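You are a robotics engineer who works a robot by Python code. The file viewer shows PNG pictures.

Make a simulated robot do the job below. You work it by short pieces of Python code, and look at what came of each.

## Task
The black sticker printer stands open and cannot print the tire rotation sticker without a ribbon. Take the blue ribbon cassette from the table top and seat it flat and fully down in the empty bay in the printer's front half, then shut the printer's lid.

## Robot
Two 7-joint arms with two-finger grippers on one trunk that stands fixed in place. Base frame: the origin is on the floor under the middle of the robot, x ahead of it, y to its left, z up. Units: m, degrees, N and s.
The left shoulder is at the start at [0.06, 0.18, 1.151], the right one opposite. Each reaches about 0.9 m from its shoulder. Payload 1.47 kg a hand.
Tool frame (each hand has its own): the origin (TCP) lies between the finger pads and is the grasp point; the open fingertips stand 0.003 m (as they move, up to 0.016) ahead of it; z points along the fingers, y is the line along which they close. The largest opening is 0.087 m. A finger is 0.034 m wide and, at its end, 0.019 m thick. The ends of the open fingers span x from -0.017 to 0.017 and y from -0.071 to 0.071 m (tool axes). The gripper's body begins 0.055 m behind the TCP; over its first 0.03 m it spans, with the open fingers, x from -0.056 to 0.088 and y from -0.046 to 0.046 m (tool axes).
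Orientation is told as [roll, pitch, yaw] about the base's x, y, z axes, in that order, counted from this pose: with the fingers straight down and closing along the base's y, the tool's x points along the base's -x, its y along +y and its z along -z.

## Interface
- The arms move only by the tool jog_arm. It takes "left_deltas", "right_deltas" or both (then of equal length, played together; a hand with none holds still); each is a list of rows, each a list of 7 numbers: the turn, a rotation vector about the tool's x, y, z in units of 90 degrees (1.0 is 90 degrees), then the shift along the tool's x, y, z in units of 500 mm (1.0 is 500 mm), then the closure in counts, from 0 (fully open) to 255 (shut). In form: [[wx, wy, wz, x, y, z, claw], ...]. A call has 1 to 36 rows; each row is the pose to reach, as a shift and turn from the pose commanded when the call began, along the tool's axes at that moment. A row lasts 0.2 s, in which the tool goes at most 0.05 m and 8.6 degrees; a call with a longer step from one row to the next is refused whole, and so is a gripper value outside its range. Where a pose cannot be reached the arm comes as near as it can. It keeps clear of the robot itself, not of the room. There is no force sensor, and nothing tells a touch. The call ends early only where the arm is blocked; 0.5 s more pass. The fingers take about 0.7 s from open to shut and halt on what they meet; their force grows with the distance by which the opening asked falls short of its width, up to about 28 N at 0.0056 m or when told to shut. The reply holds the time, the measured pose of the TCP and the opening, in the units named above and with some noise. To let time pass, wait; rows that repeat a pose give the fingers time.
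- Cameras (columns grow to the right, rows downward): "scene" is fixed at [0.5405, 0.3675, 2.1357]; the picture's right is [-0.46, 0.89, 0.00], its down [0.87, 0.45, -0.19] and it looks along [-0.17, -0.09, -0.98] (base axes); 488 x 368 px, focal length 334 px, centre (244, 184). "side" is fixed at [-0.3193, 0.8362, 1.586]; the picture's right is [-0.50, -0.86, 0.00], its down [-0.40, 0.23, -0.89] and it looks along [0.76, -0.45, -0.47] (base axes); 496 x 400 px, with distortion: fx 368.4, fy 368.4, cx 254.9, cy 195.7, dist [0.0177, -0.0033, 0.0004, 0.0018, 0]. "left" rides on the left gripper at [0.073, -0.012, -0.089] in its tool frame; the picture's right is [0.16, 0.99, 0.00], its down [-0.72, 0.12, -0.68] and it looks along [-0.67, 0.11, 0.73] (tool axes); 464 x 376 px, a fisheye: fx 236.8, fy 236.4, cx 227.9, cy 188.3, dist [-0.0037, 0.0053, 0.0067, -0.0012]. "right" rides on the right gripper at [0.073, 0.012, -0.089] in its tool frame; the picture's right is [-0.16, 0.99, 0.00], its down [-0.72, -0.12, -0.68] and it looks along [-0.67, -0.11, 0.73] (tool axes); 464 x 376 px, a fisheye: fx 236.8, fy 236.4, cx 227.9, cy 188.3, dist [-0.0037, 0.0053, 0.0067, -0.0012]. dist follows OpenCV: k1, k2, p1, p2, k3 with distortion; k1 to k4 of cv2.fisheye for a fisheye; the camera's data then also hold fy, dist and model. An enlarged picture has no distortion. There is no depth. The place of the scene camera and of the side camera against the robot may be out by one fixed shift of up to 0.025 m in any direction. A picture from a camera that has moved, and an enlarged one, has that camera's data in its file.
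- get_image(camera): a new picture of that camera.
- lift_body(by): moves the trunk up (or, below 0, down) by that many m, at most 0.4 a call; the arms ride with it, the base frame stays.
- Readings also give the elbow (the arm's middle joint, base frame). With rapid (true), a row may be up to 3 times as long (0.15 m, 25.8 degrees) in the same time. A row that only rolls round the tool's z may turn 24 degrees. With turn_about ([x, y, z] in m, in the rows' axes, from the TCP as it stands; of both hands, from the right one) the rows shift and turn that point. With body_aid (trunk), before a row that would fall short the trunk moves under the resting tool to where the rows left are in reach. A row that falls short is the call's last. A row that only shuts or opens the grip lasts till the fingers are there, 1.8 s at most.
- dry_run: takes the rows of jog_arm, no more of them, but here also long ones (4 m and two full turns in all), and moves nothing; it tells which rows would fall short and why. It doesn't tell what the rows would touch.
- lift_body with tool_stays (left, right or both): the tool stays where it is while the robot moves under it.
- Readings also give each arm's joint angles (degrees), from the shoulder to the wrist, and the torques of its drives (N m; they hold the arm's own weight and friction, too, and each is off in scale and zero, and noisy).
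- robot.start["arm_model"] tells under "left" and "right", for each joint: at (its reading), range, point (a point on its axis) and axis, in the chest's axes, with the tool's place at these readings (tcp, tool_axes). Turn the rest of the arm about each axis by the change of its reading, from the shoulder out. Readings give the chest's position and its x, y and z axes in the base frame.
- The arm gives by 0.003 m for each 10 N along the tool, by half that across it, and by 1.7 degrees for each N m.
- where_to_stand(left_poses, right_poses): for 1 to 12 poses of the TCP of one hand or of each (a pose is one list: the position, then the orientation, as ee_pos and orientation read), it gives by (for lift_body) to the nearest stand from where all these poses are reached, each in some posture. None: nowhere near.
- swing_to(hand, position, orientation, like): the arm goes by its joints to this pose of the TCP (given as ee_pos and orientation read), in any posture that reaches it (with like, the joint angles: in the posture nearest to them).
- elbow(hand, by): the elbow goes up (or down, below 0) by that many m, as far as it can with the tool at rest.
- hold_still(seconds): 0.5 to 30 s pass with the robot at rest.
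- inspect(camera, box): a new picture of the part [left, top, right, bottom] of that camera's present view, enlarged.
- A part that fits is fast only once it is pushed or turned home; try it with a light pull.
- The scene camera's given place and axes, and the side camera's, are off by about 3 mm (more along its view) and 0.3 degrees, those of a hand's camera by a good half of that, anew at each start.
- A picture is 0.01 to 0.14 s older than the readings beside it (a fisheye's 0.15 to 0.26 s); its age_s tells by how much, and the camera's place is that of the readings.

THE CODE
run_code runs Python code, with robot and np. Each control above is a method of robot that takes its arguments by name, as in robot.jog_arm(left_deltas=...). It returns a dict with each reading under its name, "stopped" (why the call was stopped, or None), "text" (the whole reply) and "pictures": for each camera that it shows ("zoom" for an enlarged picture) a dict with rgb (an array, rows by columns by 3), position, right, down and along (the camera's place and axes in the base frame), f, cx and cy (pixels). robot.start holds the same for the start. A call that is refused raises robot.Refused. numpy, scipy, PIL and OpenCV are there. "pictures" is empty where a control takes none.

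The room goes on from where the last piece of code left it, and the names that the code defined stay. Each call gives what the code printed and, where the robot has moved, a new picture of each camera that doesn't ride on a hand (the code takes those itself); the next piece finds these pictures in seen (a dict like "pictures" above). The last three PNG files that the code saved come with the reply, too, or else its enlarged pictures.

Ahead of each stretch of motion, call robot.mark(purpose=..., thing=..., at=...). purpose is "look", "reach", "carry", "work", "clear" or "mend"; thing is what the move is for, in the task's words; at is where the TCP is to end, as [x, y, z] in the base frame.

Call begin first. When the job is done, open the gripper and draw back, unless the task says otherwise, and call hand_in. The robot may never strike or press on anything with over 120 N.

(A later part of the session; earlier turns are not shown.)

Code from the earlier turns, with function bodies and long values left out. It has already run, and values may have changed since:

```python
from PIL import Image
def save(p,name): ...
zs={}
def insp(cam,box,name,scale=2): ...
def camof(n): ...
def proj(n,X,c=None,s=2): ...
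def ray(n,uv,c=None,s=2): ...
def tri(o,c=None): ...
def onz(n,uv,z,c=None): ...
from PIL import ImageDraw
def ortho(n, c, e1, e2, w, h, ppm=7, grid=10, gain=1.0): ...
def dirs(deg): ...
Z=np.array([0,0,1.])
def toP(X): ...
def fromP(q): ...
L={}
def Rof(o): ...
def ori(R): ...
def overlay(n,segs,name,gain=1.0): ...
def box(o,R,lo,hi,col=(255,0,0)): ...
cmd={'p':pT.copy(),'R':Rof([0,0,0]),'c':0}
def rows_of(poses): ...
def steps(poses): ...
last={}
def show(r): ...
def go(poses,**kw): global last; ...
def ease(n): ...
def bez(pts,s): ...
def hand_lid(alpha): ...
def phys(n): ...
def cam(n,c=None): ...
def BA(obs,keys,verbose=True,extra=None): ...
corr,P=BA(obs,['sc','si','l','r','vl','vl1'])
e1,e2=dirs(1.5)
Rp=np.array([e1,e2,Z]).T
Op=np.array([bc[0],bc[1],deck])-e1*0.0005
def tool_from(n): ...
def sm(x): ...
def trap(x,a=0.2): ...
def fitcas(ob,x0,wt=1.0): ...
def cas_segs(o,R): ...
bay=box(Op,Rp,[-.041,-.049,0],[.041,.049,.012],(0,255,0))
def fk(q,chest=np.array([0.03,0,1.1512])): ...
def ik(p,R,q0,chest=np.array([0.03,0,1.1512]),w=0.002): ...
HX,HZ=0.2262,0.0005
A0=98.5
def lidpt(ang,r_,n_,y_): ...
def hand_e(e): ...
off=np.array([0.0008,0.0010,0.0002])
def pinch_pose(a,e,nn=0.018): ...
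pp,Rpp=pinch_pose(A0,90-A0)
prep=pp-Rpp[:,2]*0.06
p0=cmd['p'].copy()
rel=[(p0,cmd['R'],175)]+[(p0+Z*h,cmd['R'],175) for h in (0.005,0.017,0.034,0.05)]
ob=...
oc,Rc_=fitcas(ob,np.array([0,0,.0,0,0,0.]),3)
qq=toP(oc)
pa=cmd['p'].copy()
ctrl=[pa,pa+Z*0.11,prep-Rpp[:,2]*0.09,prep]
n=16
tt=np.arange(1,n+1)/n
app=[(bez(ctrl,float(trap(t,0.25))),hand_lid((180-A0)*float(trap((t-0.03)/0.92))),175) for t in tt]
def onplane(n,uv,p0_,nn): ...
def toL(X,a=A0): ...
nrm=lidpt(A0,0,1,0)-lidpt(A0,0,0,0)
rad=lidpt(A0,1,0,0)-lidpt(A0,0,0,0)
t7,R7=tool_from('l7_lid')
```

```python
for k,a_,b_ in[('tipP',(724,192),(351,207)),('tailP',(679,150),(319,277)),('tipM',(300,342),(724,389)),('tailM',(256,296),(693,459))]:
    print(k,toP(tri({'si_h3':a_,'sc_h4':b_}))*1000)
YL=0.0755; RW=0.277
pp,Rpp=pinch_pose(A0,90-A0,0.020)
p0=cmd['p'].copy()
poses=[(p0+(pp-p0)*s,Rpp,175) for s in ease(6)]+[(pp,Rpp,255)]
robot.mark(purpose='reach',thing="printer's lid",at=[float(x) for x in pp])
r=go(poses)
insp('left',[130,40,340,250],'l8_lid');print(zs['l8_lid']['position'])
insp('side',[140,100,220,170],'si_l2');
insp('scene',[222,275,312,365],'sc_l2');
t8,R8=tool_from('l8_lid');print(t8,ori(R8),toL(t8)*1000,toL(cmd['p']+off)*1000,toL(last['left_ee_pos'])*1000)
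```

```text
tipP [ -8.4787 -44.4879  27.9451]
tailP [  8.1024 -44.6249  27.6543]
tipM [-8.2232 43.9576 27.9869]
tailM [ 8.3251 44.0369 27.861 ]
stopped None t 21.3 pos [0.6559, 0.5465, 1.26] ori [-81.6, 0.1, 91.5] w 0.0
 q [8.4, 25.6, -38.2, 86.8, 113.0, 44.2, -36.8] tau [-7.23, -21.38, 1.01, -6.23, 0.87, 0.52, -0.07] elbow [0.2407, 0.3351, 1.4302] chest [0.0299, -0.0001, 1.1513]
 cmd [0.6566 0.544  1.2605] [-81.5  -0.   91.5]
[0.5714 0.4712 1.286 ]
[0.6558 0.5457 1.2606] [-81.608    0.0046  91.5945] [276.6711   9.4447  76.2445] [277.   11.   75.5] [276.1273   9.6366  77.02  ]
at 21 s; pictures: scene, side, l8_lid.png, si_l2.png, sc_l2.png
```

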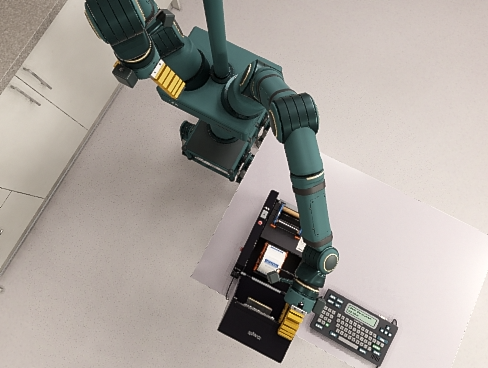

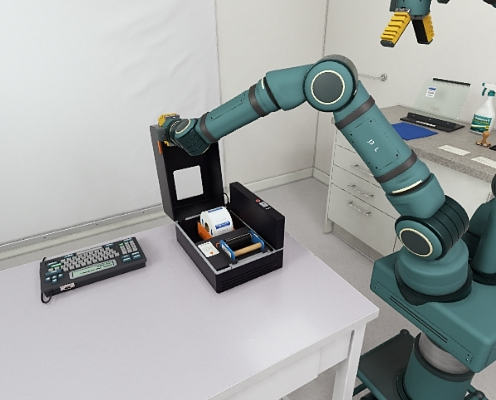

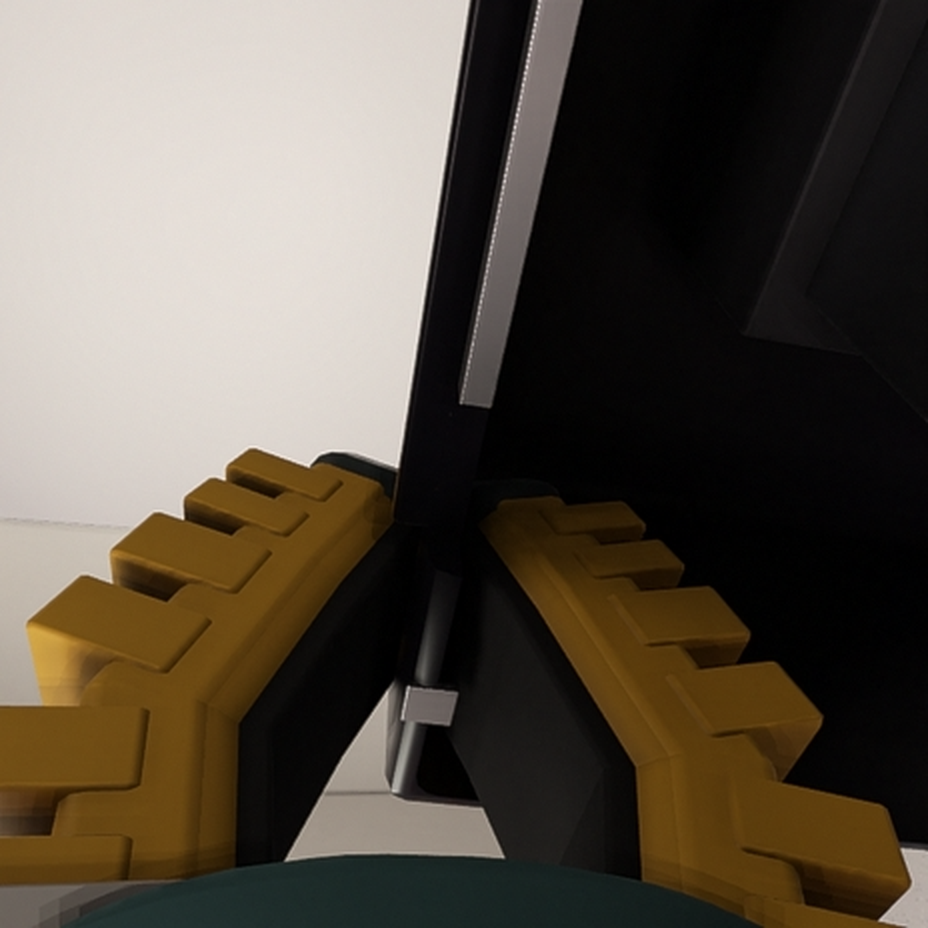

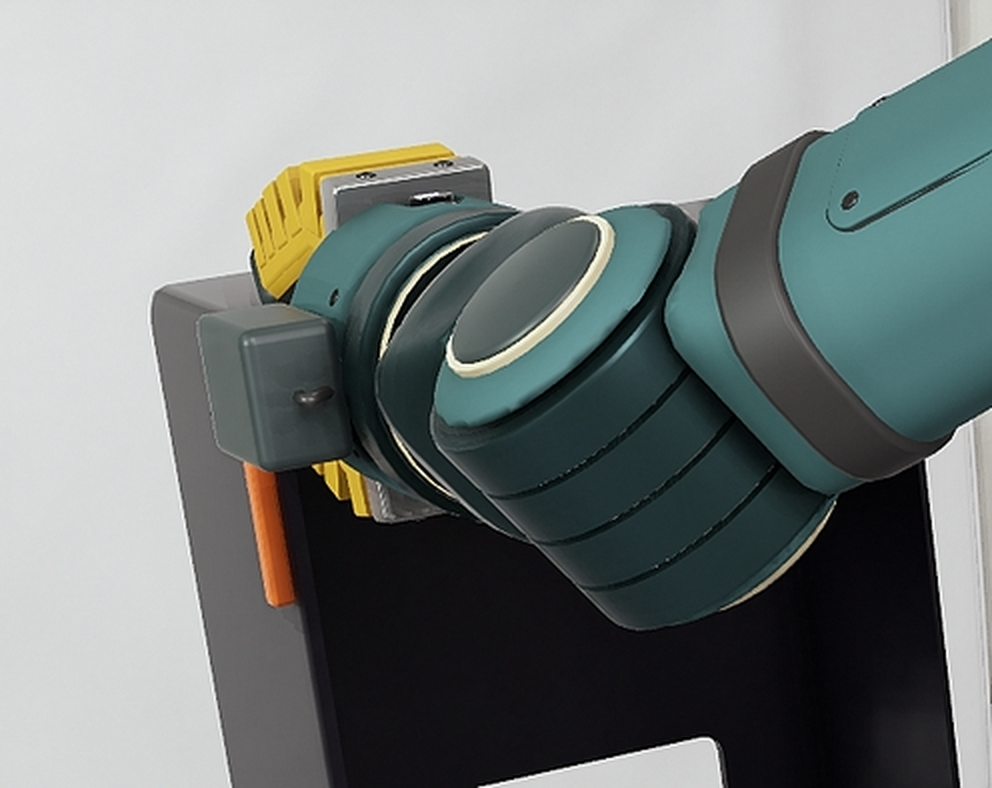

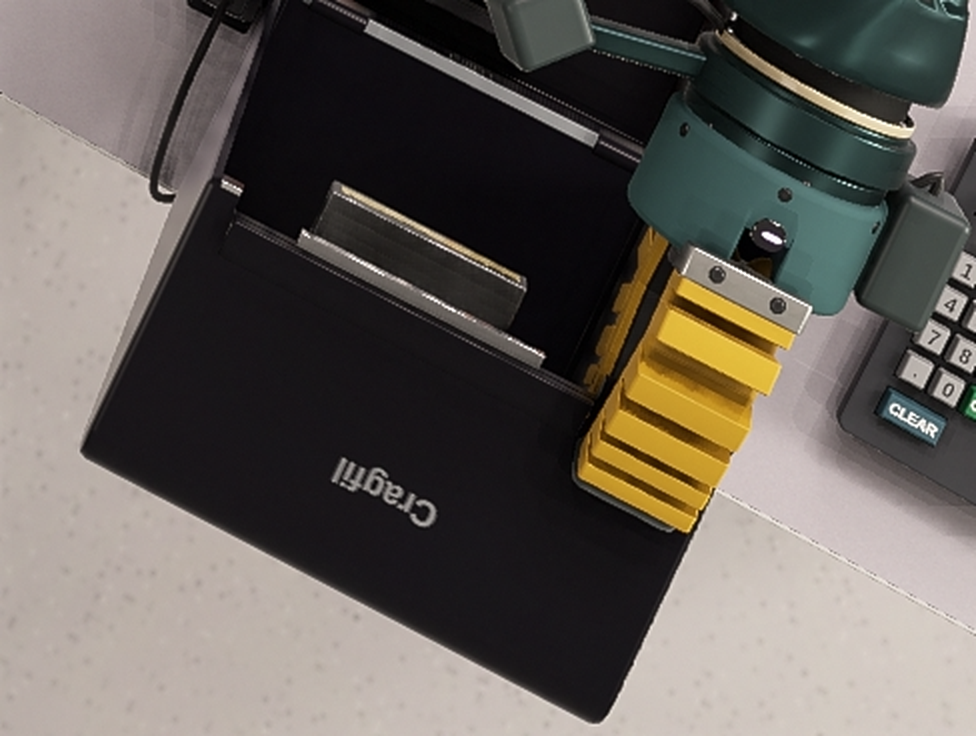

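```python
tx,ty,tz=R8.T
ortho('l8_lid',t8+tx*0.015-tz*0.015,ty,-tz,90,80,ppm=8,grid=5,gain=2).save('o1.png')
n=13; tt=np.arange(1,n+1)/n
poses=[]
for t in tt:
    s=float(trap(t,0.25)); a=A0+(52-A0)*s; e=(90-A0)+(22-(90-A0))*s
    poses.append((*pinch_pose(a,e,0.020),255))
print(steps(poses)); print(robot.dry_run(left_deltas=rows_of(poses))['text'])
robot.mark(purpose='work',thing="printer's lid",at=[float(x) for x in poses[-1][0]])
r=go(poses)
insp('left',[130,40,340,250],'l9_lid');print(zs['l9_lid']['position'])
insp('side',[140,110,300,300],'si_l3');
t9,R9=tool_from('l9_lid');print(t9,ori(R9),toL(t9,52)*1000,toL(cmd['p']+off,52)*1000,toL(last['left_ee_pos'],52)*1000)
```

```text
(np.float64(0.023176791022292823), np.float64(3.128205128205136))
every row is in reach
stopped None t 24.2 pos [0.442, 0.5405, 1.2132] ori [-112.0, 0.0, 91.7] w 0.0
 q [25.4, 20.4, -38.9, 121.5, 128.5, 100.1, -67.4] tau [-4.45, -20.04, 0.98, -4.23, 0.44, 1.45, -0.13] elbow [0.1866, 0.3764, 1.4318] chest [0.0302, 0.0002, 1.1511]
 cmd [0.4417 0.5384 1.2154] [-112.    -0.    91.5]
[0.3566 0.4639 1.1916]
[0.4419 0.5386 1.2133] [-111.9392    0.0152   91.7019] [278.1234   9.416   74.7428] [279.4807  11.3486  75.5   ] [277.946    9.4947  76.6213]
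at 24 s; pictures: scene, side, o1.png, l9_lid.png, si_l3.png
```

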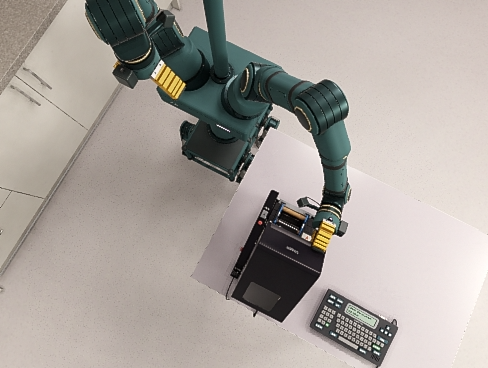

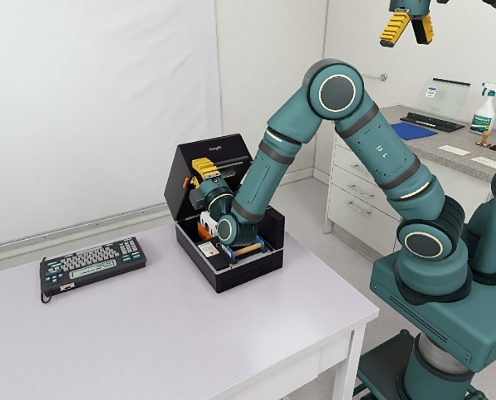

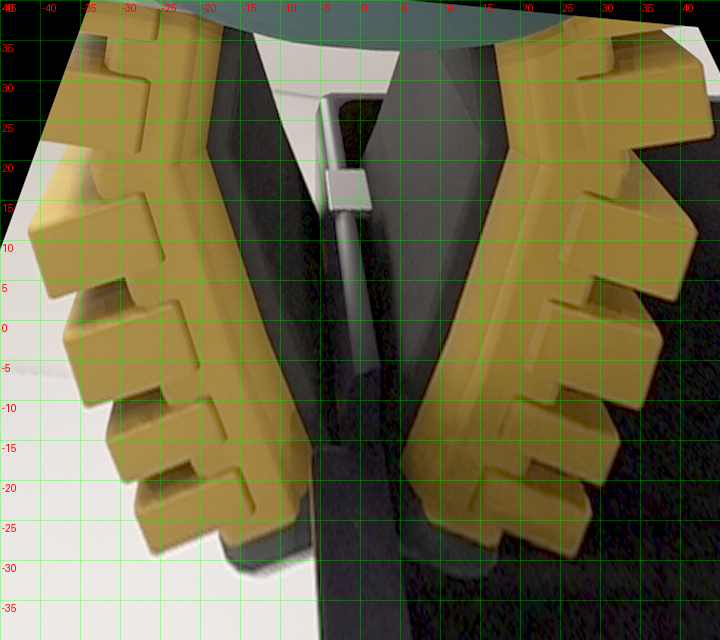

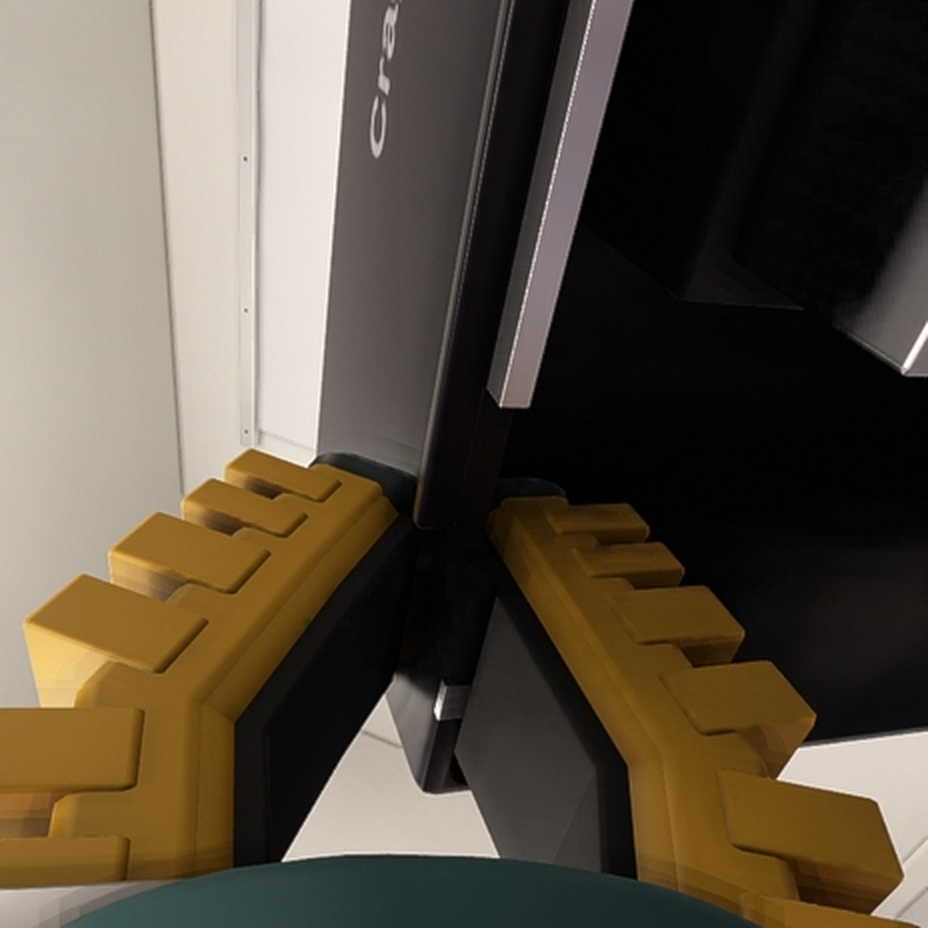

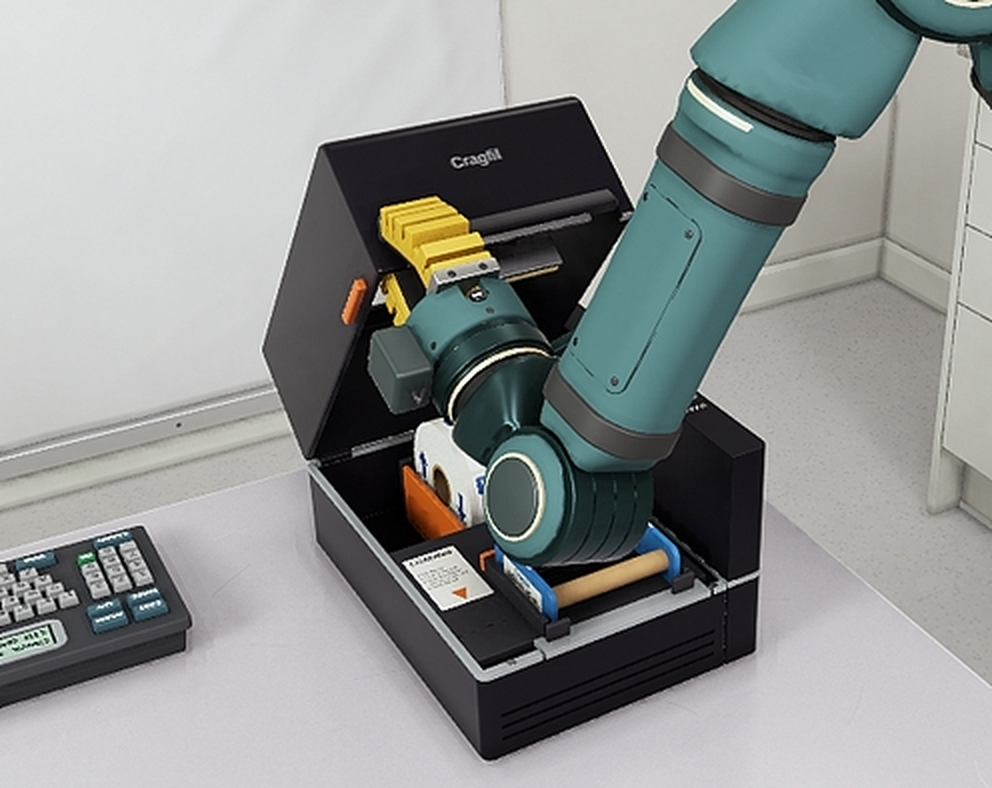

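```python
robot.mark(purpose='work',thing="printer's lid",at=[float(x) for x in cmd['p']])
r=go([(cmd['p'].copy(),cmd['R'],185)])
insp('left',[130,40,340,250],'l10_lid');print(zs['l10_lid']['position'])
insp('side',[140,110,300,300],'si_l4');
insp('scene',[222,200,352,330],'sc_l4');
```

```text
stopped None t 25.0 pos [0.4409, 0.5368, 1.215] ori [-112.1, 0.0, 91.7] w 0.0255
 q [25.4, 20.3, -38.9, 121.7, 128.5, 100.1, -67.5] tau [-4.61, -19.19, 0.65, -3.82, 0.67, 0.88, -0.07] elbow [0.1866, 0.3764, 1.4318] chest [0.0301, -0.0001, 1.1511]
 cmd [0.4417 0.5384 1.2154] [-112.    -0.    91.5]
[0.3565 0.4638 1.192 ]
at 25 s; pictures: scene, side, l10_lid.png, si_l4.png, sc_l4.png
```

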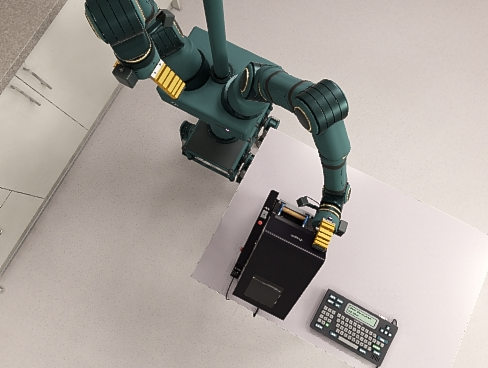

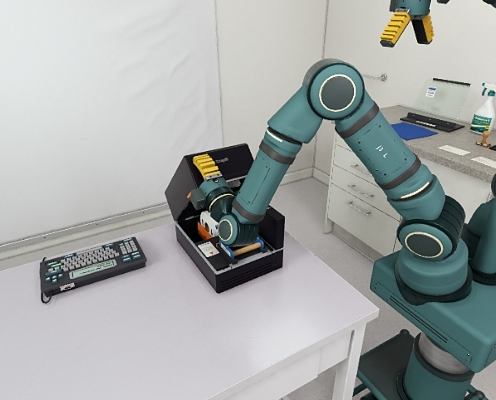

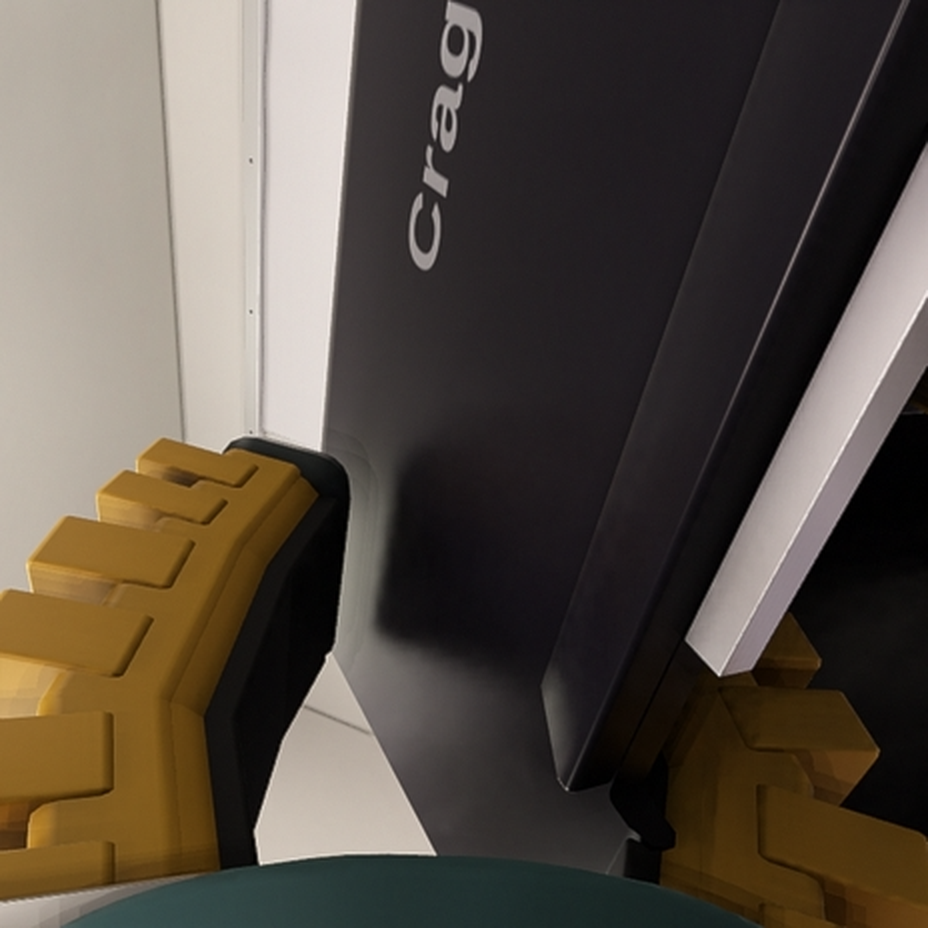

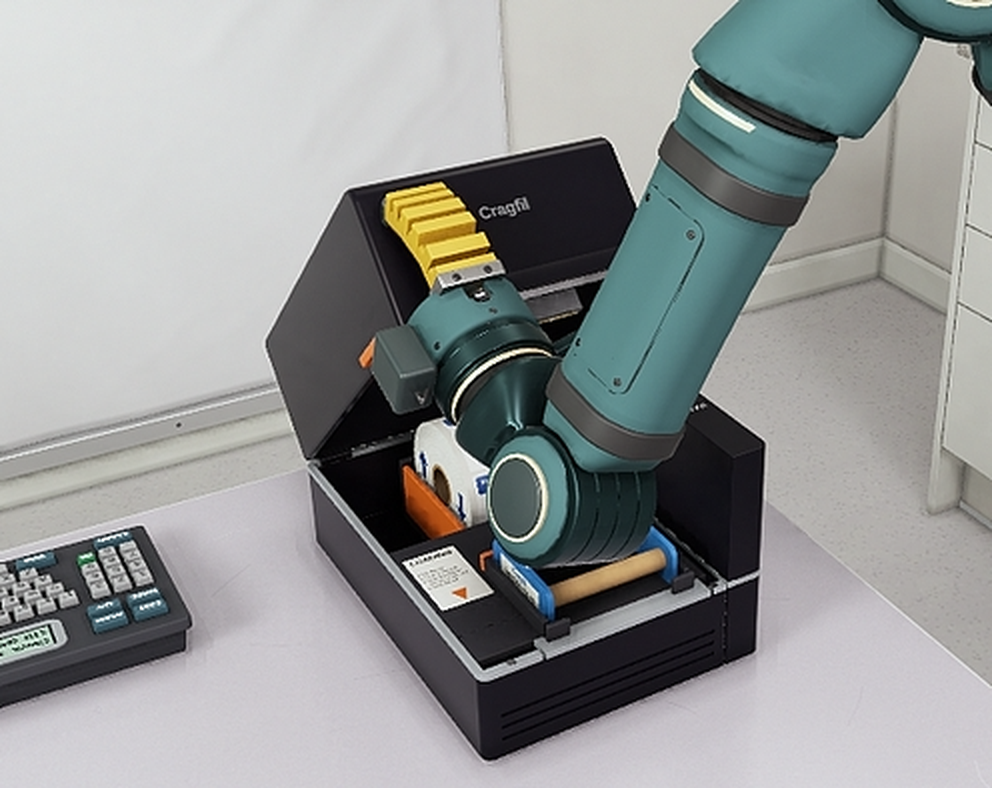

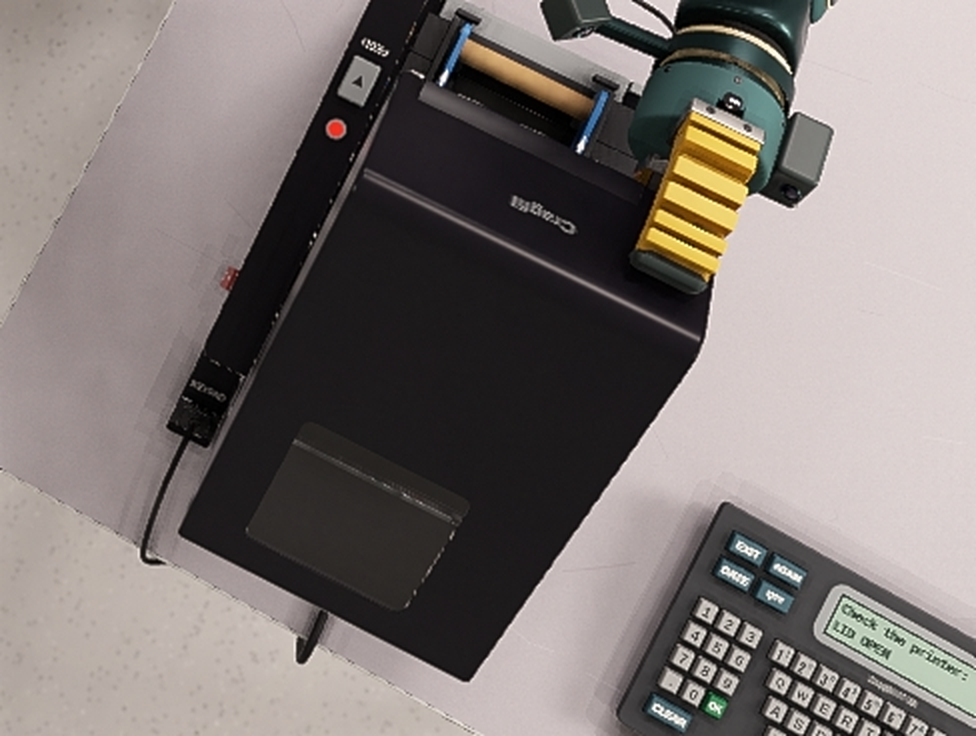

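```python
for k,o in {'P':{'si_l4':(350,188),'sc_l4':(700,342)},'M':{'si_l4':(604,137),'sc_l4':(365,173)}}.items():
    X=tri(o);q=toP(X);print(k,q*1000,np.degrees(np.arctan2(q[2]-HZ,HX-q[0])),np.hypot(q[2]-HZ,HX-q[0]),[np.round(proj(v_,X)-uv,1).tolist() for v_,uv in o.items()])
print('open lid back corner (r,n,y)',toL(L['backP_top'])*1000,toL(L['backM_top'])*1000,toL(L['rimP_top'])*1000)
def lid_segs(a,col=(255,0,0)):
    o=lidpt(a,0,0,0);R=np.array([lidpt(a,1,0,0)-o,lidpt(a,0,0,1)-o,lidpt(a,0,1,0)-o]).T
    return box(o,R,[0,-.072,0],[.279,.101,.093],col)
overlay('si_l4',lid_segs(45),'o1.png',1.3)
# open finger outline from the start picture (hand camera of the resting right hand is the mirror twin)
pT0=np.array([0.3535,0.4172,1.4078]); tx,ty,tz=Rof([0,0,0]).T
ortho('si_grip',pT0-tx*0.0+tx*0.017-tz*0.025,ty,-tz,160,90,ppm=6,grid=5).save('o2.png')
t10,R10=tool_from('l10_lid');tx,ty,tz=R10.T
ortho('l10_lid',t10+tx*0.016-tz*0.015,ty,-tz,90,80,ppm=8,grid=5,gain=2).save('o3.png')
```

```text
P [ 89.0377 100.2192 259.4333] 62.088917239120484 0.29301867394811115 [[1.4, 0.2], [1.2, 1.3]]
M [ 86.9535 -68.643  258.9855] 61.68858626037057 0.29360578847123764 [[0.7, -0.0], [0.6, 0.9]]
open lid back corner (r,n,y) [278.723   91.7251 100.4598] [278.338   91.9314 -72.1631] [278.029    1.6494 100.7192]
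at 25 s; pictures: o1.png, o2.png, o3.png
```

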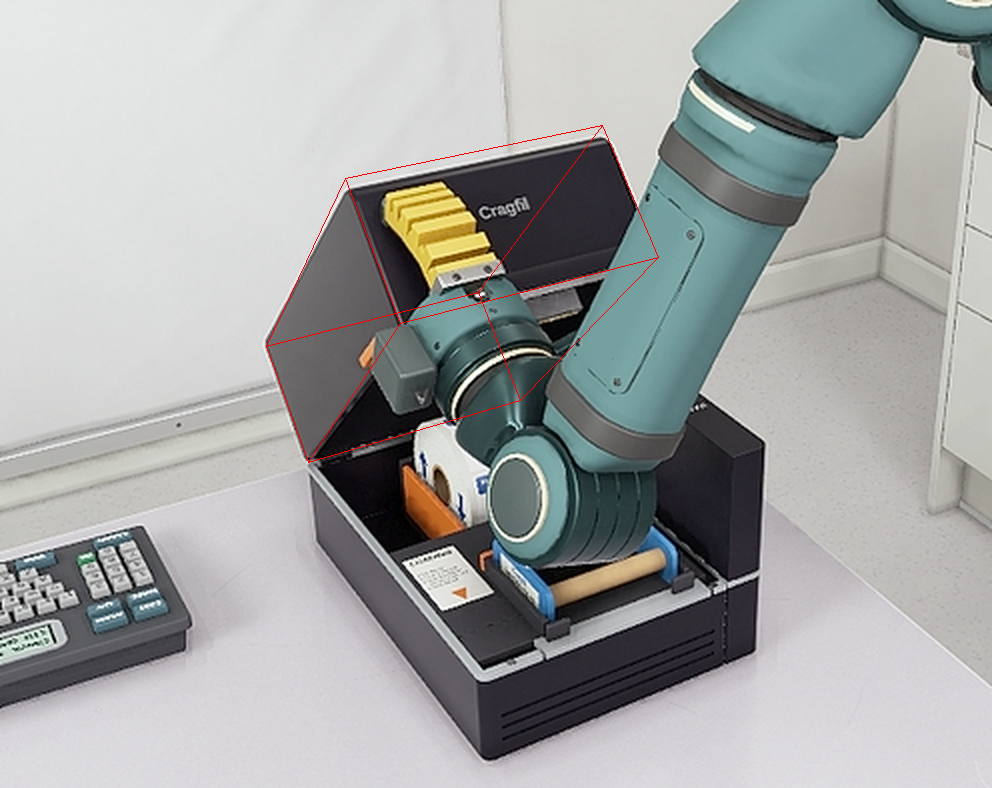

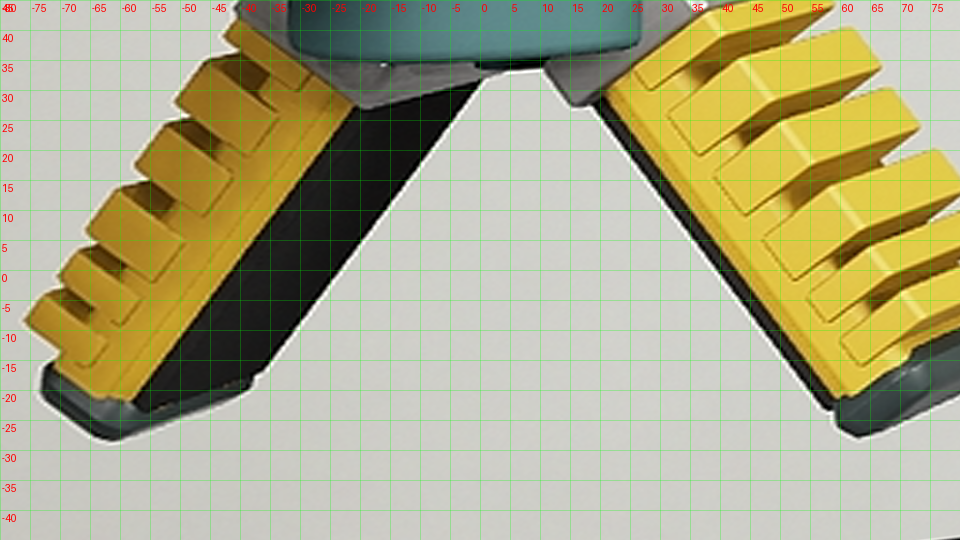

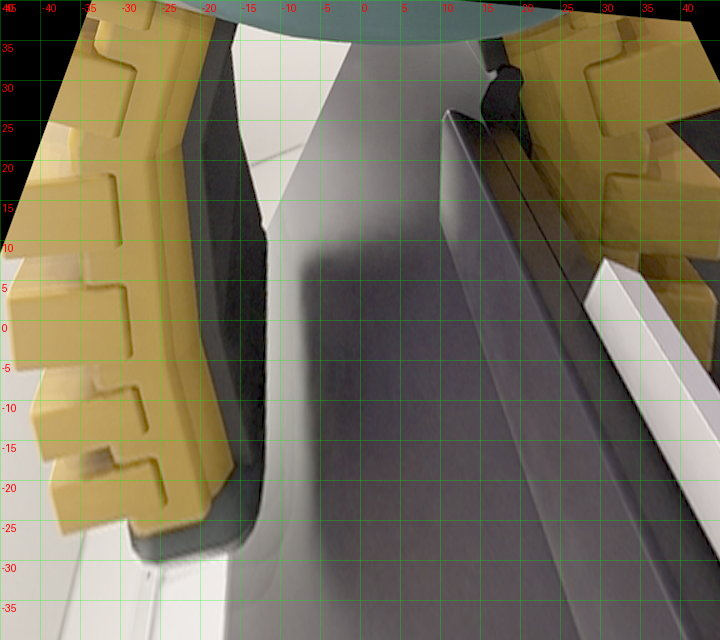

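```python
def cap(end,ang):
    # finger outline near its end, from the pad's end; (y,z) in mm, ang = lean outward
    d=np.array([np.sin(np.radians(ang)),np.cos(np.radians(ang))]); o=np.array([d[1],-d[0]])
    return [end+d*a+o*b for a,b in[(4,0),(6,1.2),(7.3,4),(7.3,14),(4,17),(3,23),(-30,25)]]
def finger(w):
    s=np.clip((w-26)/(87-26),0,1)
    A=np.array([(15,-52),(19.5,-36),(17.5,-10),(12.5,8)]);B=np.array([(18.5,-52.5),(30.9,-36),(46.5,-15.2),(56.5,-2)])
    Q=A+(B-A)*s; Q[2:,1]+=np.array([1.5,3])*4*s*(1-s)
    return np.array([(0,-55),(12,-54)]+list(Q)+cap(Q[-1],-15+52*s))
def dense(Q,st=0.4):
    return np.concatenate([np.linspace(a,b,max(2,int(np.linalg.norm(b-a)/st))) for a,b in zip(Q,Q[1:])])
def hand2d(T,e,w):
    f=np.array([np.cos(np.radians(e)),np.sin(np.radians(e))]);up=np.array([-f[1],f[0]]);F=dense(finger(w))
    return T+F[:,1:2]*f-F[:,:1]*up, T+F[:,1:2]*f+F[:,:1]*up
H2=np.array([HX,HZ])*1000
def lid2(a,r_,n_):
    a=np.radians(a);return H2+np.array([-r_*np.cos(a)+n_*np.sin(a),r_*np.sin(a)+n_*np.cos(a)])
def inlid(Q,a):
    a=np.radians(a);d=Q-H2;return -d[:,0]*np.cos(a)+d[:,1]*np.sin(a),d[:,0]*np.sin(a)+d[:,1]*np.cos(a)
def dist_lid(Q,a):
    r_,n_=inlid(Q,a)
    def bd(r0,r1,n0,n1): return np.hypot(np.maximum(0,np.maximum(r0-r_,r_-r1)),np.maximum(0,np.maximum(n0-n_,n_-n1))).min()
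    return min(bd(275.3,279,0,93),bd(272,279,0,2),bd(0,279,89,93))
def settle(lo,a):
    while dist_lid(lo,a)<0.2 and a<60: a+=0.05
    while a>0 and dist_lid(lo,a-0.05)>=0.2: a-=0.05
    return max(a,0)
def dist_base(Q): return np.hypot(np.maximum(0,-53.8-Q[:,0]),np.maximum(0,Q[:,1]-0.5)).min()
T0=toP(cmd['p']+off)[[0,2]]*1000
lo,hi=hand2d(T0,22,26);print('model angle now',settle(lo,48),dist_lid(hi,settle(lo,48)))
def T_for(a,tc,e):
    c=np.array([56.5,-2])-tc*np.array([np.sin(np.radians(37)),np.cos(np.radians(37))])
    f=np.array([np.cos(np.radians(e)),np.sin(np.radians(e))]);up=np.array([-f[1],f[0]])
    return lid2(a,279 if e-37+a<0 else 275.5,0)-c[1]*f+c[0]*up
from scipy.interpolate import PchipInterpolator,CubicSpline
keys=[(T0,22),(T_for(36,52,19),19),(T_for(26,36,13),13),(T_for(16,23,8),8),(T_for(7.5,15,5),5)]
K=np.array([list(k[0])+[k[1]] for k in keys]);print(K)
sK=np.r_[0,np.cumsum(np.linalg.norm(np.diff(K[:,:2],axis=0),axis=1))];sK/=sK[-1]
cs=CubicSpline(sK,K,bc_type='natural')
n=17;path=[cs(float(trap(t,0.3))) for t in np.arange(1,n+1)/n]
claws=[max(0,185-62*(i+1)) for i in range(n)]
for lag in (0,3):
    a=44
    for i,k in enumerate(path):
        j=i-lag; w=26 if j<0 else 87-(87-26)*claws[j]/185
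        lo,hi=hand2d(k[:2],k[2],w);a=settle(lo,a)
        print(lag,i,np.round(k,1),round(w),'lid',round(a,1),'upper gap',round(dist_lid(hi,a),1),'base gap',round(dist_base(lo),1),'insert',round(279-inlid(lo,a)[0].min(),1))
        if lag and i>6: break
def to3(k,c): return (fromP([k[0]/1000,YL,k[1]/1000])-off,hand_e(k[2]),c)
poses=[to3(k,c) for k,c in zip(path,claws)]
print(steps(poses));print(robot.dry_run(left_deltas=rows_of(poses+[to3([-58,60,0],0),to3([-100,60,0],0)]))['text'])
im=Image.new('RGB',(900,900),'white');d=ImageDraw.Draw(im)
def px(Q): return [(300+2.6*x,820-2.6*z) for x,z in Q]
d.line(px([(-53.8,-30),(-53.8,0),(226,0)]),fill='black')
a=44
for k,w,col in[(K[0],26,'red'),(path[6],87,'green'),(path[10],87,'blue'),(path[-1],87,'purple')]:
    lo,hi=hand2d(k[:2],k[2],w);a=settle(lo,a)
    d.line(px(lo),fill=col);d.line(px(hi),fill=col);d.line(px([lid2(a,279,0),lid2(a,279,93),lid2(a,200,93)]),fill=col,width=3)
im.save('o1.png')
```

```text
model angle now 46.2500000000001 3.954752143475446
[[ 63.0773 227.7207  22.    ]
 [ 36.2672 200.4389  19.    ]
 [  0.7089 162.1305  13.    ]
 [-27.7585 122.4807   8.    ]
 [-40.6243  85.4273   5.    ]]
0 0 [ 62.  226.7  21.9] 46 lid 44.7 upper gap 17.5 base gap 170.1 insert 53.1
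0 1 [ 58.9 223.5  21.6] 67 lid 43.2 upper gap 19.1 base gap 159.5 insert 62.5
0 2 [ 53.8 218.3  21.1] 87 lid 41.2 upper gap 19.8 base gap 141.4 insert 67.4
0 3 [ 46.5 211.   20.3] 87 lid 39.2 upper gap 21.2 base gap 133.9 insert 66.5
0 4 [ 37.3 201.5  19.1] 87 lid 36.6 upper gap 23.5 base gap 124.2 insert 64.5
0 5 [ 26.9 190.7  17.6] 87 lid 33.7 upper gap 26.7 base gap 113.1 insert 61.0
0 6 [ 16.7 179.8  15.9] 87 lid 30.8 upper gap 30.5 base gap 101.9 insert 56.5
0 7 [  6.5 168.7  14. ] 87 lid 27.9 upper gap 32.2 base gap 90.6 insert 50.9
0 8 [ -3.4 157.4  12.3] 87 lid 24.8 upper gap 29.8 base gap 79.1 insert 44.5
0 9 [-13.  145.6  10.6] 87 lid 21.8 upper gap 27.8 base gap 67.3 insert 38.6
0 10 [-21.6 133.3   9.1] 87 lid 18.7 upper gap 25.5 base gap 55.0 insert 32.8
0 11 [-28.8 120.3   7.8] 87 lid 15.6 upper gap 22.7 base gap 42.0 insert 27.9
0 12 [-33.7 108.1   6.7] 87 lid 12.7 upper gap 19.9 base gap 29.8 insert 24.4
0 13 [-36.9  98.3   6. ] 87 lid 10.5 upper gap 17.7 base gap 20.1 insert 22.0
0 14 [-39.   91.1   5.4] 87 lid 8.9 upper gap 16.3 base gap 13.0 insert 20.2
0 15 [-40.2  86.9   5.1] 87 lid 7.9 upper gap 15.5 base gap 8.8 insert 19.0
0 16 [-40.6  85.4   5. ] 87 lid 7.6 upper gap 15.3 base gap 7.4 insert 18.6
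3 0 [ 62.  226.7  21.9] 26 lid 45.9 upper gap 3.6 base gap 179.6 insert 40.1
3 1 [ 58.9 223.5  21.6] 26 lid 45.1 upper gap 2.6 base gap 176.4 insert 40.8
3 2 [ 53.8 218.3  21.1] 26 lid 43.8 upper gap 1.1 base gap 171.1 insert 41.7
3 3 [ 46.5 211.   20.3] 46 lid 40.5 upper gap 12.6 base gap 154.4 insert 54.2
3 4 [ 37.3 201.5  19.1] 67 lid 37.2 upper gap 23.5 base gap 138.0 insert 60.2
3 5 [ 26.9 190.7  17.6] 87 lid 33.7 upper gap 26.7 base gap 113.1 insert 61.0
3 6 [ 16.7 179.8  15.9] 87 lid 30.8 upper gap 30.5 base gap 101.9 insert 56.5
3 7 [  6.5 168.7  14. ] 87 lid 27.9 upper gap 32.2 base gap 90.6 insert 50.9
(np.float64(0.01513191709797313), np.float64(1.8135889851262255))
every row is in reach
at 25 s; pictures: scene, side, o1.png
```

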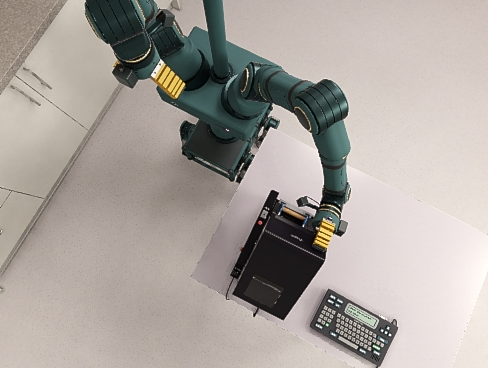

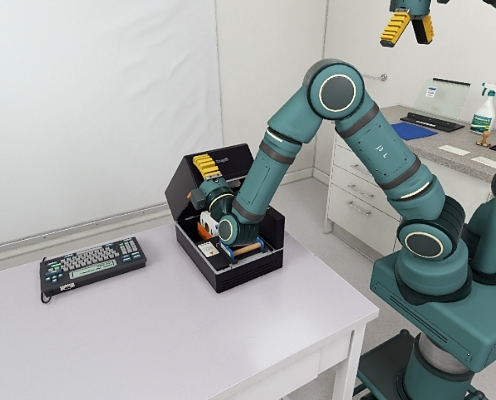

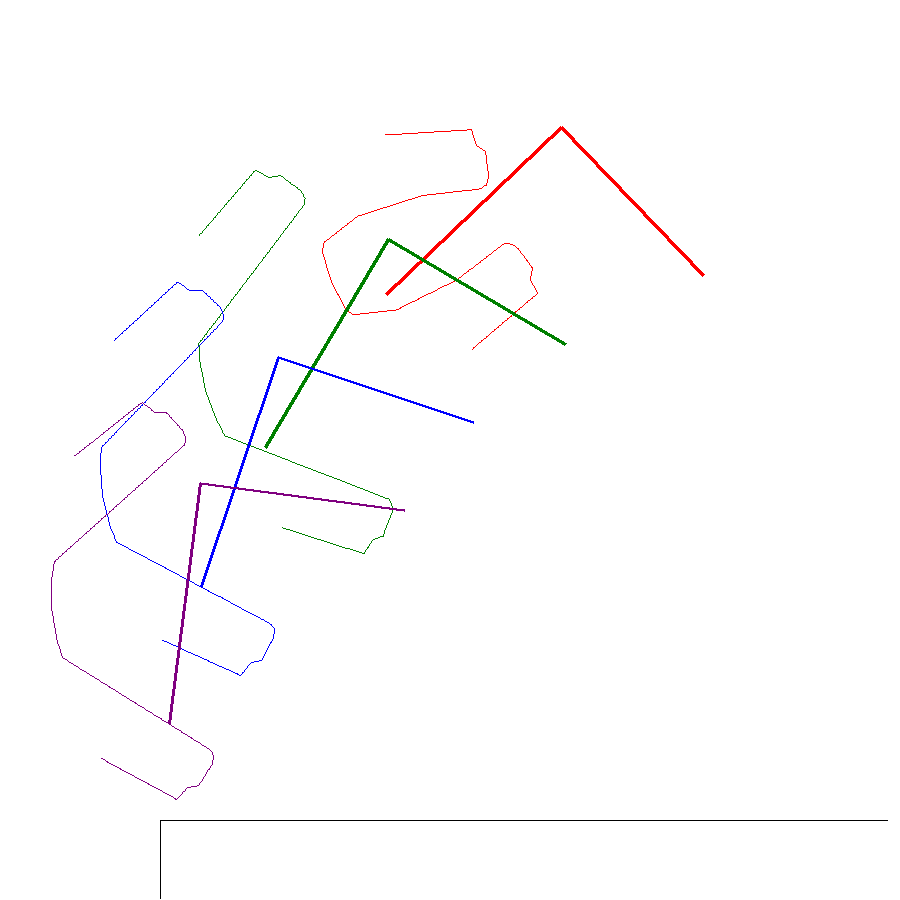

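```python
claws=[max(0,185-93*(i+1)) for i in range(n)]
poses=[to3(k,c) for k,c in zip(path,claws)]
robot.mark(purpose='work',thing="printer's lid",at=[float(x) for x in poses[-1][0]])
r=go(poses)
insp('left',[60,20,420,300],'l11_lid');print(zs['l11_lid']['position'])
insp('side',[165,185,295,300],'si_l5');
insp('scene',[225,170,355,300],'sc_l5');
t11,R11=tool_from('l11_lid');print(toP(t11)*1000,ori(R11),toP(cmd['p']+off)*1000,toP(last['left_ee_pos'])*1000)
```

```text
stopped None t 28.8 pos [0.3379, 0.537, 1.0716] ori [-95.2, 0.1, 91.5] w 0.0873
 q [48.7, 28.7, -32.7, 128.0, 110.0, 102.4, -79.7] tau [-4.36, -22.14, 0.21, -1.17, -0.12, 1.24, -0.01] elbow [0.1772, 0.4395, 1.3788] chest [0.0301, 0.0002, 1.1493]
 cmd [0.3381 0.5357 1.0731] [-95.   -0.   91.5]
[0.2489 0.4625 1.0766]
[-42.5629  75.931   84.5964] [-95.3083  -0.044   91.5501] [-40.6243  75.5     85.4273] [-41.5947  75.8476  83.7699]
at 29 s; pictures: scene, side, l11_lid.png, si_l5.png, sc_l5.png
```

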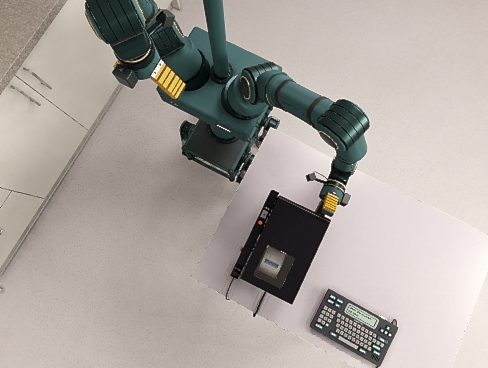

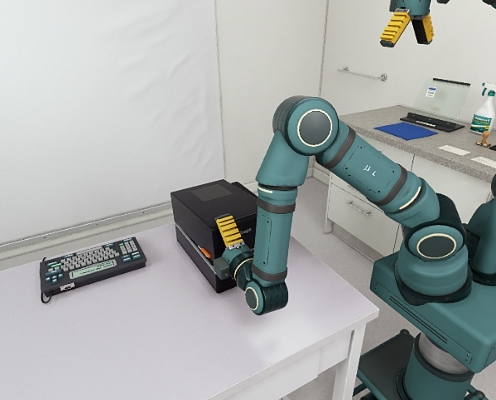

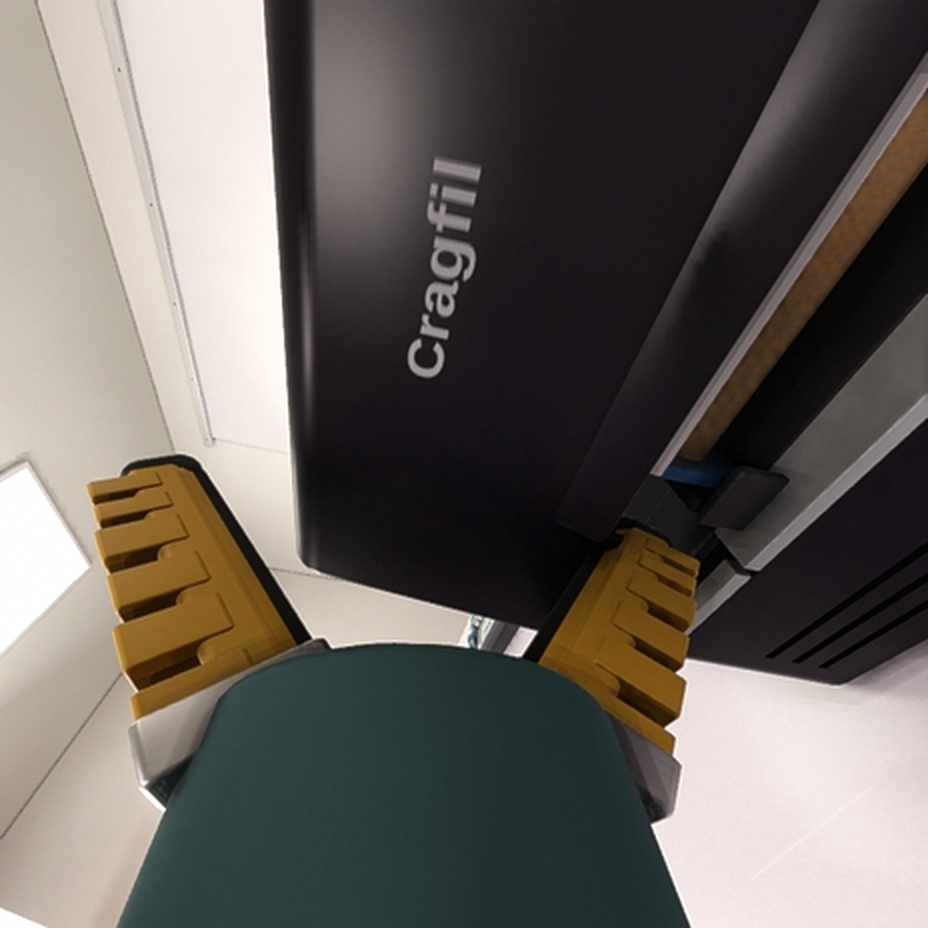

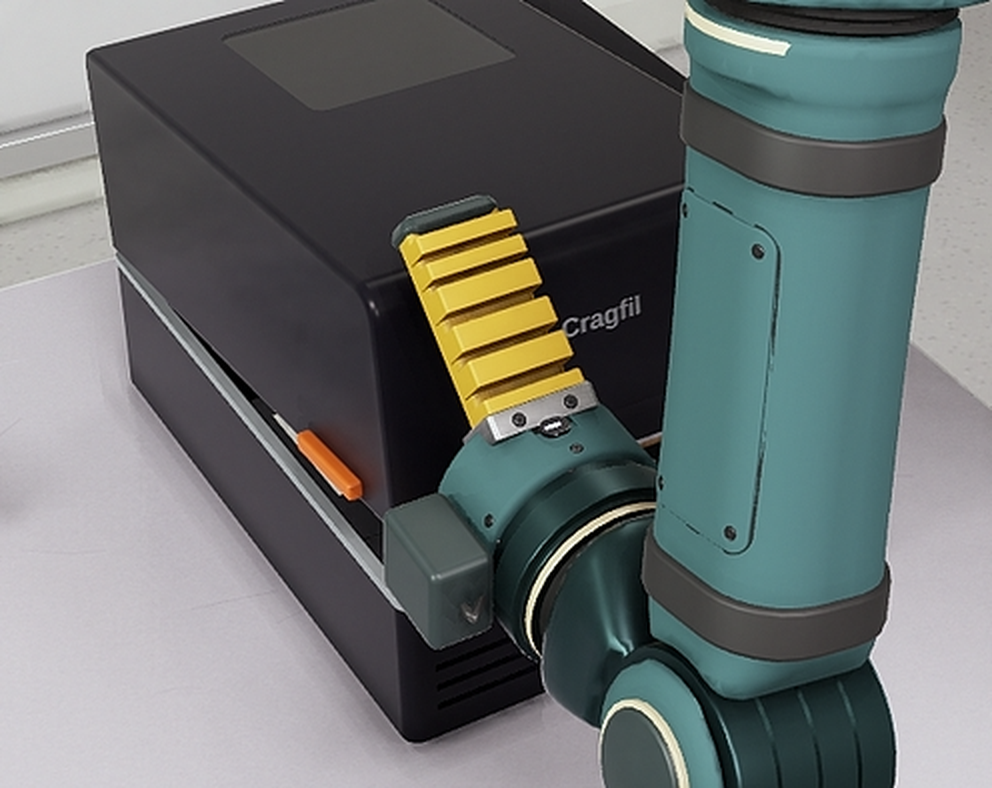

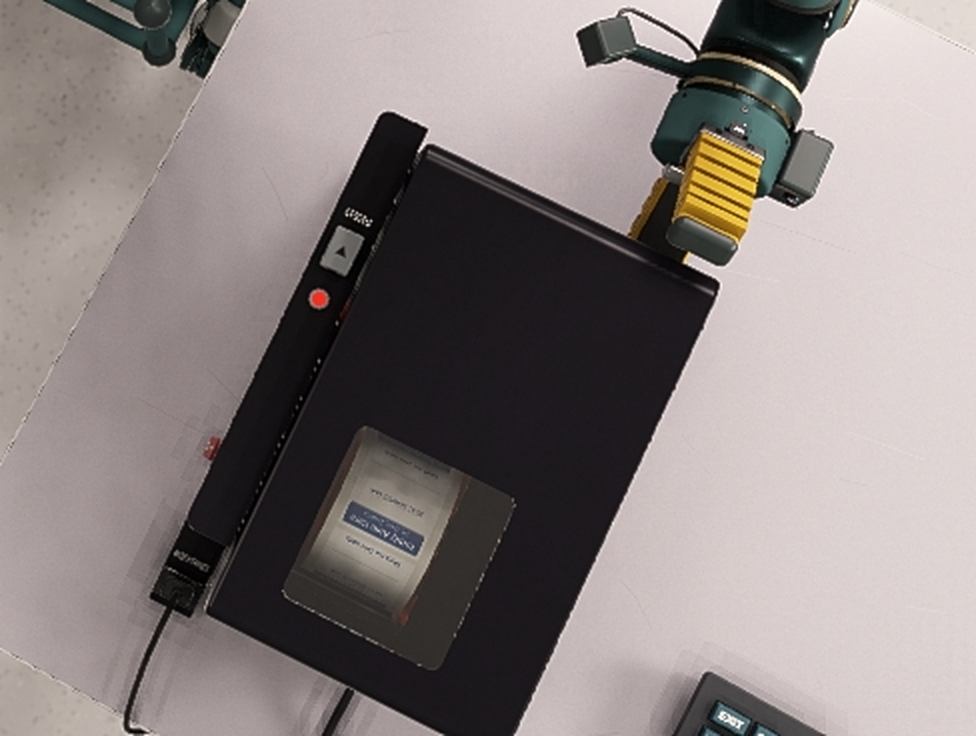

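```python
X=tri({'si_l5':(369,281),'sc_l5':(717,287)});q=toP(X);print('lid angle',np.degrees(np.arctan2(q[2]-HZ,HX-q[0]))-18.2)
print('printer shift px',proj('sc_l5',P['lamp'])-(319,299))
for e in (5,0):
  for x in np.arange(-42,-66,-2.):
    z=90
    while dist_base(hand2d(np.array([x,z-0.25]),e,87)[0])>=4 and z>55: z-=0.25
    lo,hi=hand2d(np.array([x,z]),e,87); a=settle(lo,12)
    print(e,x,z,'lid',round(a,2),'gap mm',round(np.radians(a)*279,1),'upper',round(dist_lid(hi,a),1),'insert',round(279-inlid(lo,a)[0].min(),1))
```

```text
lid angle 7.5162503993947425
printer shift px [-0.1477 -0.7176]
5 -42.0 82.25 lid 6.8 gap mm 33.1 upper 15.4 insert 17.5
5 -44.0 82.25 lid 6.55 gap mm 31.9 upper 17.2 insert 15.5
5 -46.0 82.25 lid 6.3 gap mm 30.7 upper 19.0 insert 13.5
5 -48.0 82.0 lid 6.05 gap mm 29.5 upper 20.7 insert 11.5
5 -50.0 81.0 lid 5.6 gap mm 27.3 upper 22.2 insert 9.5
5 -52.0 78.75 lid 4.9 gap mm 23.9 upper 23.4 insert 7.7
5 -54.0 77.25 lid 4.35 gap mm 21.2 upper 24.8 insert 5.7
5 -56.0 76.75 lid 4.0 gap mm 19.5 upper 26.5 insert 3.8
5 -58.0 76.0 lid 3.6 gap mm 17.5 upper 28.2 insert 1.8
5 -60.0 73.25 lid 2.55 gap mm 12.4 upper 29.9 insert -0.1
5 -62.0 70.0 lid 0 gap mm 0.0 upper 35.0 insert -1.8
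5 -64.0 66.75 lid 0 gap mm 0.0 upper 33.9 insert -3.8
0 -42.0 81.0 lid 6.15 gap mm 29.9 upper 13.3 insert 12.3
0 -44.0 79.25 lid 5.5 gap mm 26.8 upper 14.8 insert 10.4
0 -46.0 77.5 lid 4.9 gap mm 23.9 upper 16.1 insert 8.5
0 -48.0 76.75 lid 4.45 gap mm 21.7 upper 17.8 insert 6.5
0 -50.0 76.5 lid 4.1 gap mm 20.0 upper 19.7 insert 4.5
0 -52.0 75.5 lid 3.6 gap mm 17.5 upper 21.5 insert 2.5
0 -54.0 73.0 lid 2.75 gap mm 13.4 upper 22.9 insert 0.6
0 -56.0 70.25 lid 0 gap mm 0.0 upper 29.6 insert -1.1
0 -58.0 67.75 lid 0 gap mm 0.0 upper 28.9 insert -3.1
0 -60.0 55.0 lid 0 gap mm 0.0 upper 19.9 insert -5.1
0 -62.0 55.0 lid 0 gap mm 0.0 upper 21.1 insert -7.1
0 -64.0 55.0 lid 0 gap mm 0.0 upper 22.3 insert -9.1
at 29 s; pictures: none, as the robot has not moved
```

```python
pts=[(-43.5,83),(-47.5,81.8),(-51,79.5),(-54,77),(-56.5,75.8),(-58.5,74),(-60.3,71.3),(-62,68.7),(-65,66.5),(-72,66),(-82,67)]
poses=[to3([x,z,5],0) for x,z in pts]
print(robot.dry_run(left_deltas=rows_of(poses))['text'])
robot.mark(purpose='work',thing="printer's lid",at=[float(x) for x in poses[-1][0]])
r=go(poses)
insp('left',[160,20,420,280],'l12_lid');print(zs['l12_lid']['position'])
insp('side',[165,185,295,300],'si_l6');
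insp('scene',[225,180,405,368],'sc_l6');
```

```text
every row is in reach
stopped None t 31.4 pos [0.298, 0.5358, 1.0533] ori [-95.2, 0.2, 91.5] w 0.0869
 q [61.6, 29.6, -24.6, 128.8, 103.0, 103.1, -84.3] tau [-2.53, -20.73, -0.13, -0.95, 0.09, 0.95, -0.07] elbow [0.1477, 0.4627, 1.3637] chest [0.0303, -0.0002, 1.1493]
 cmd [0.2967 0.5346 1.0546] [-95.   -0.   91.5]
[0.2098 0.4595 1.0589]
at 31 s; pictures: scene, side, l12_lid.png, si_l6.png, sc_l6.png
```

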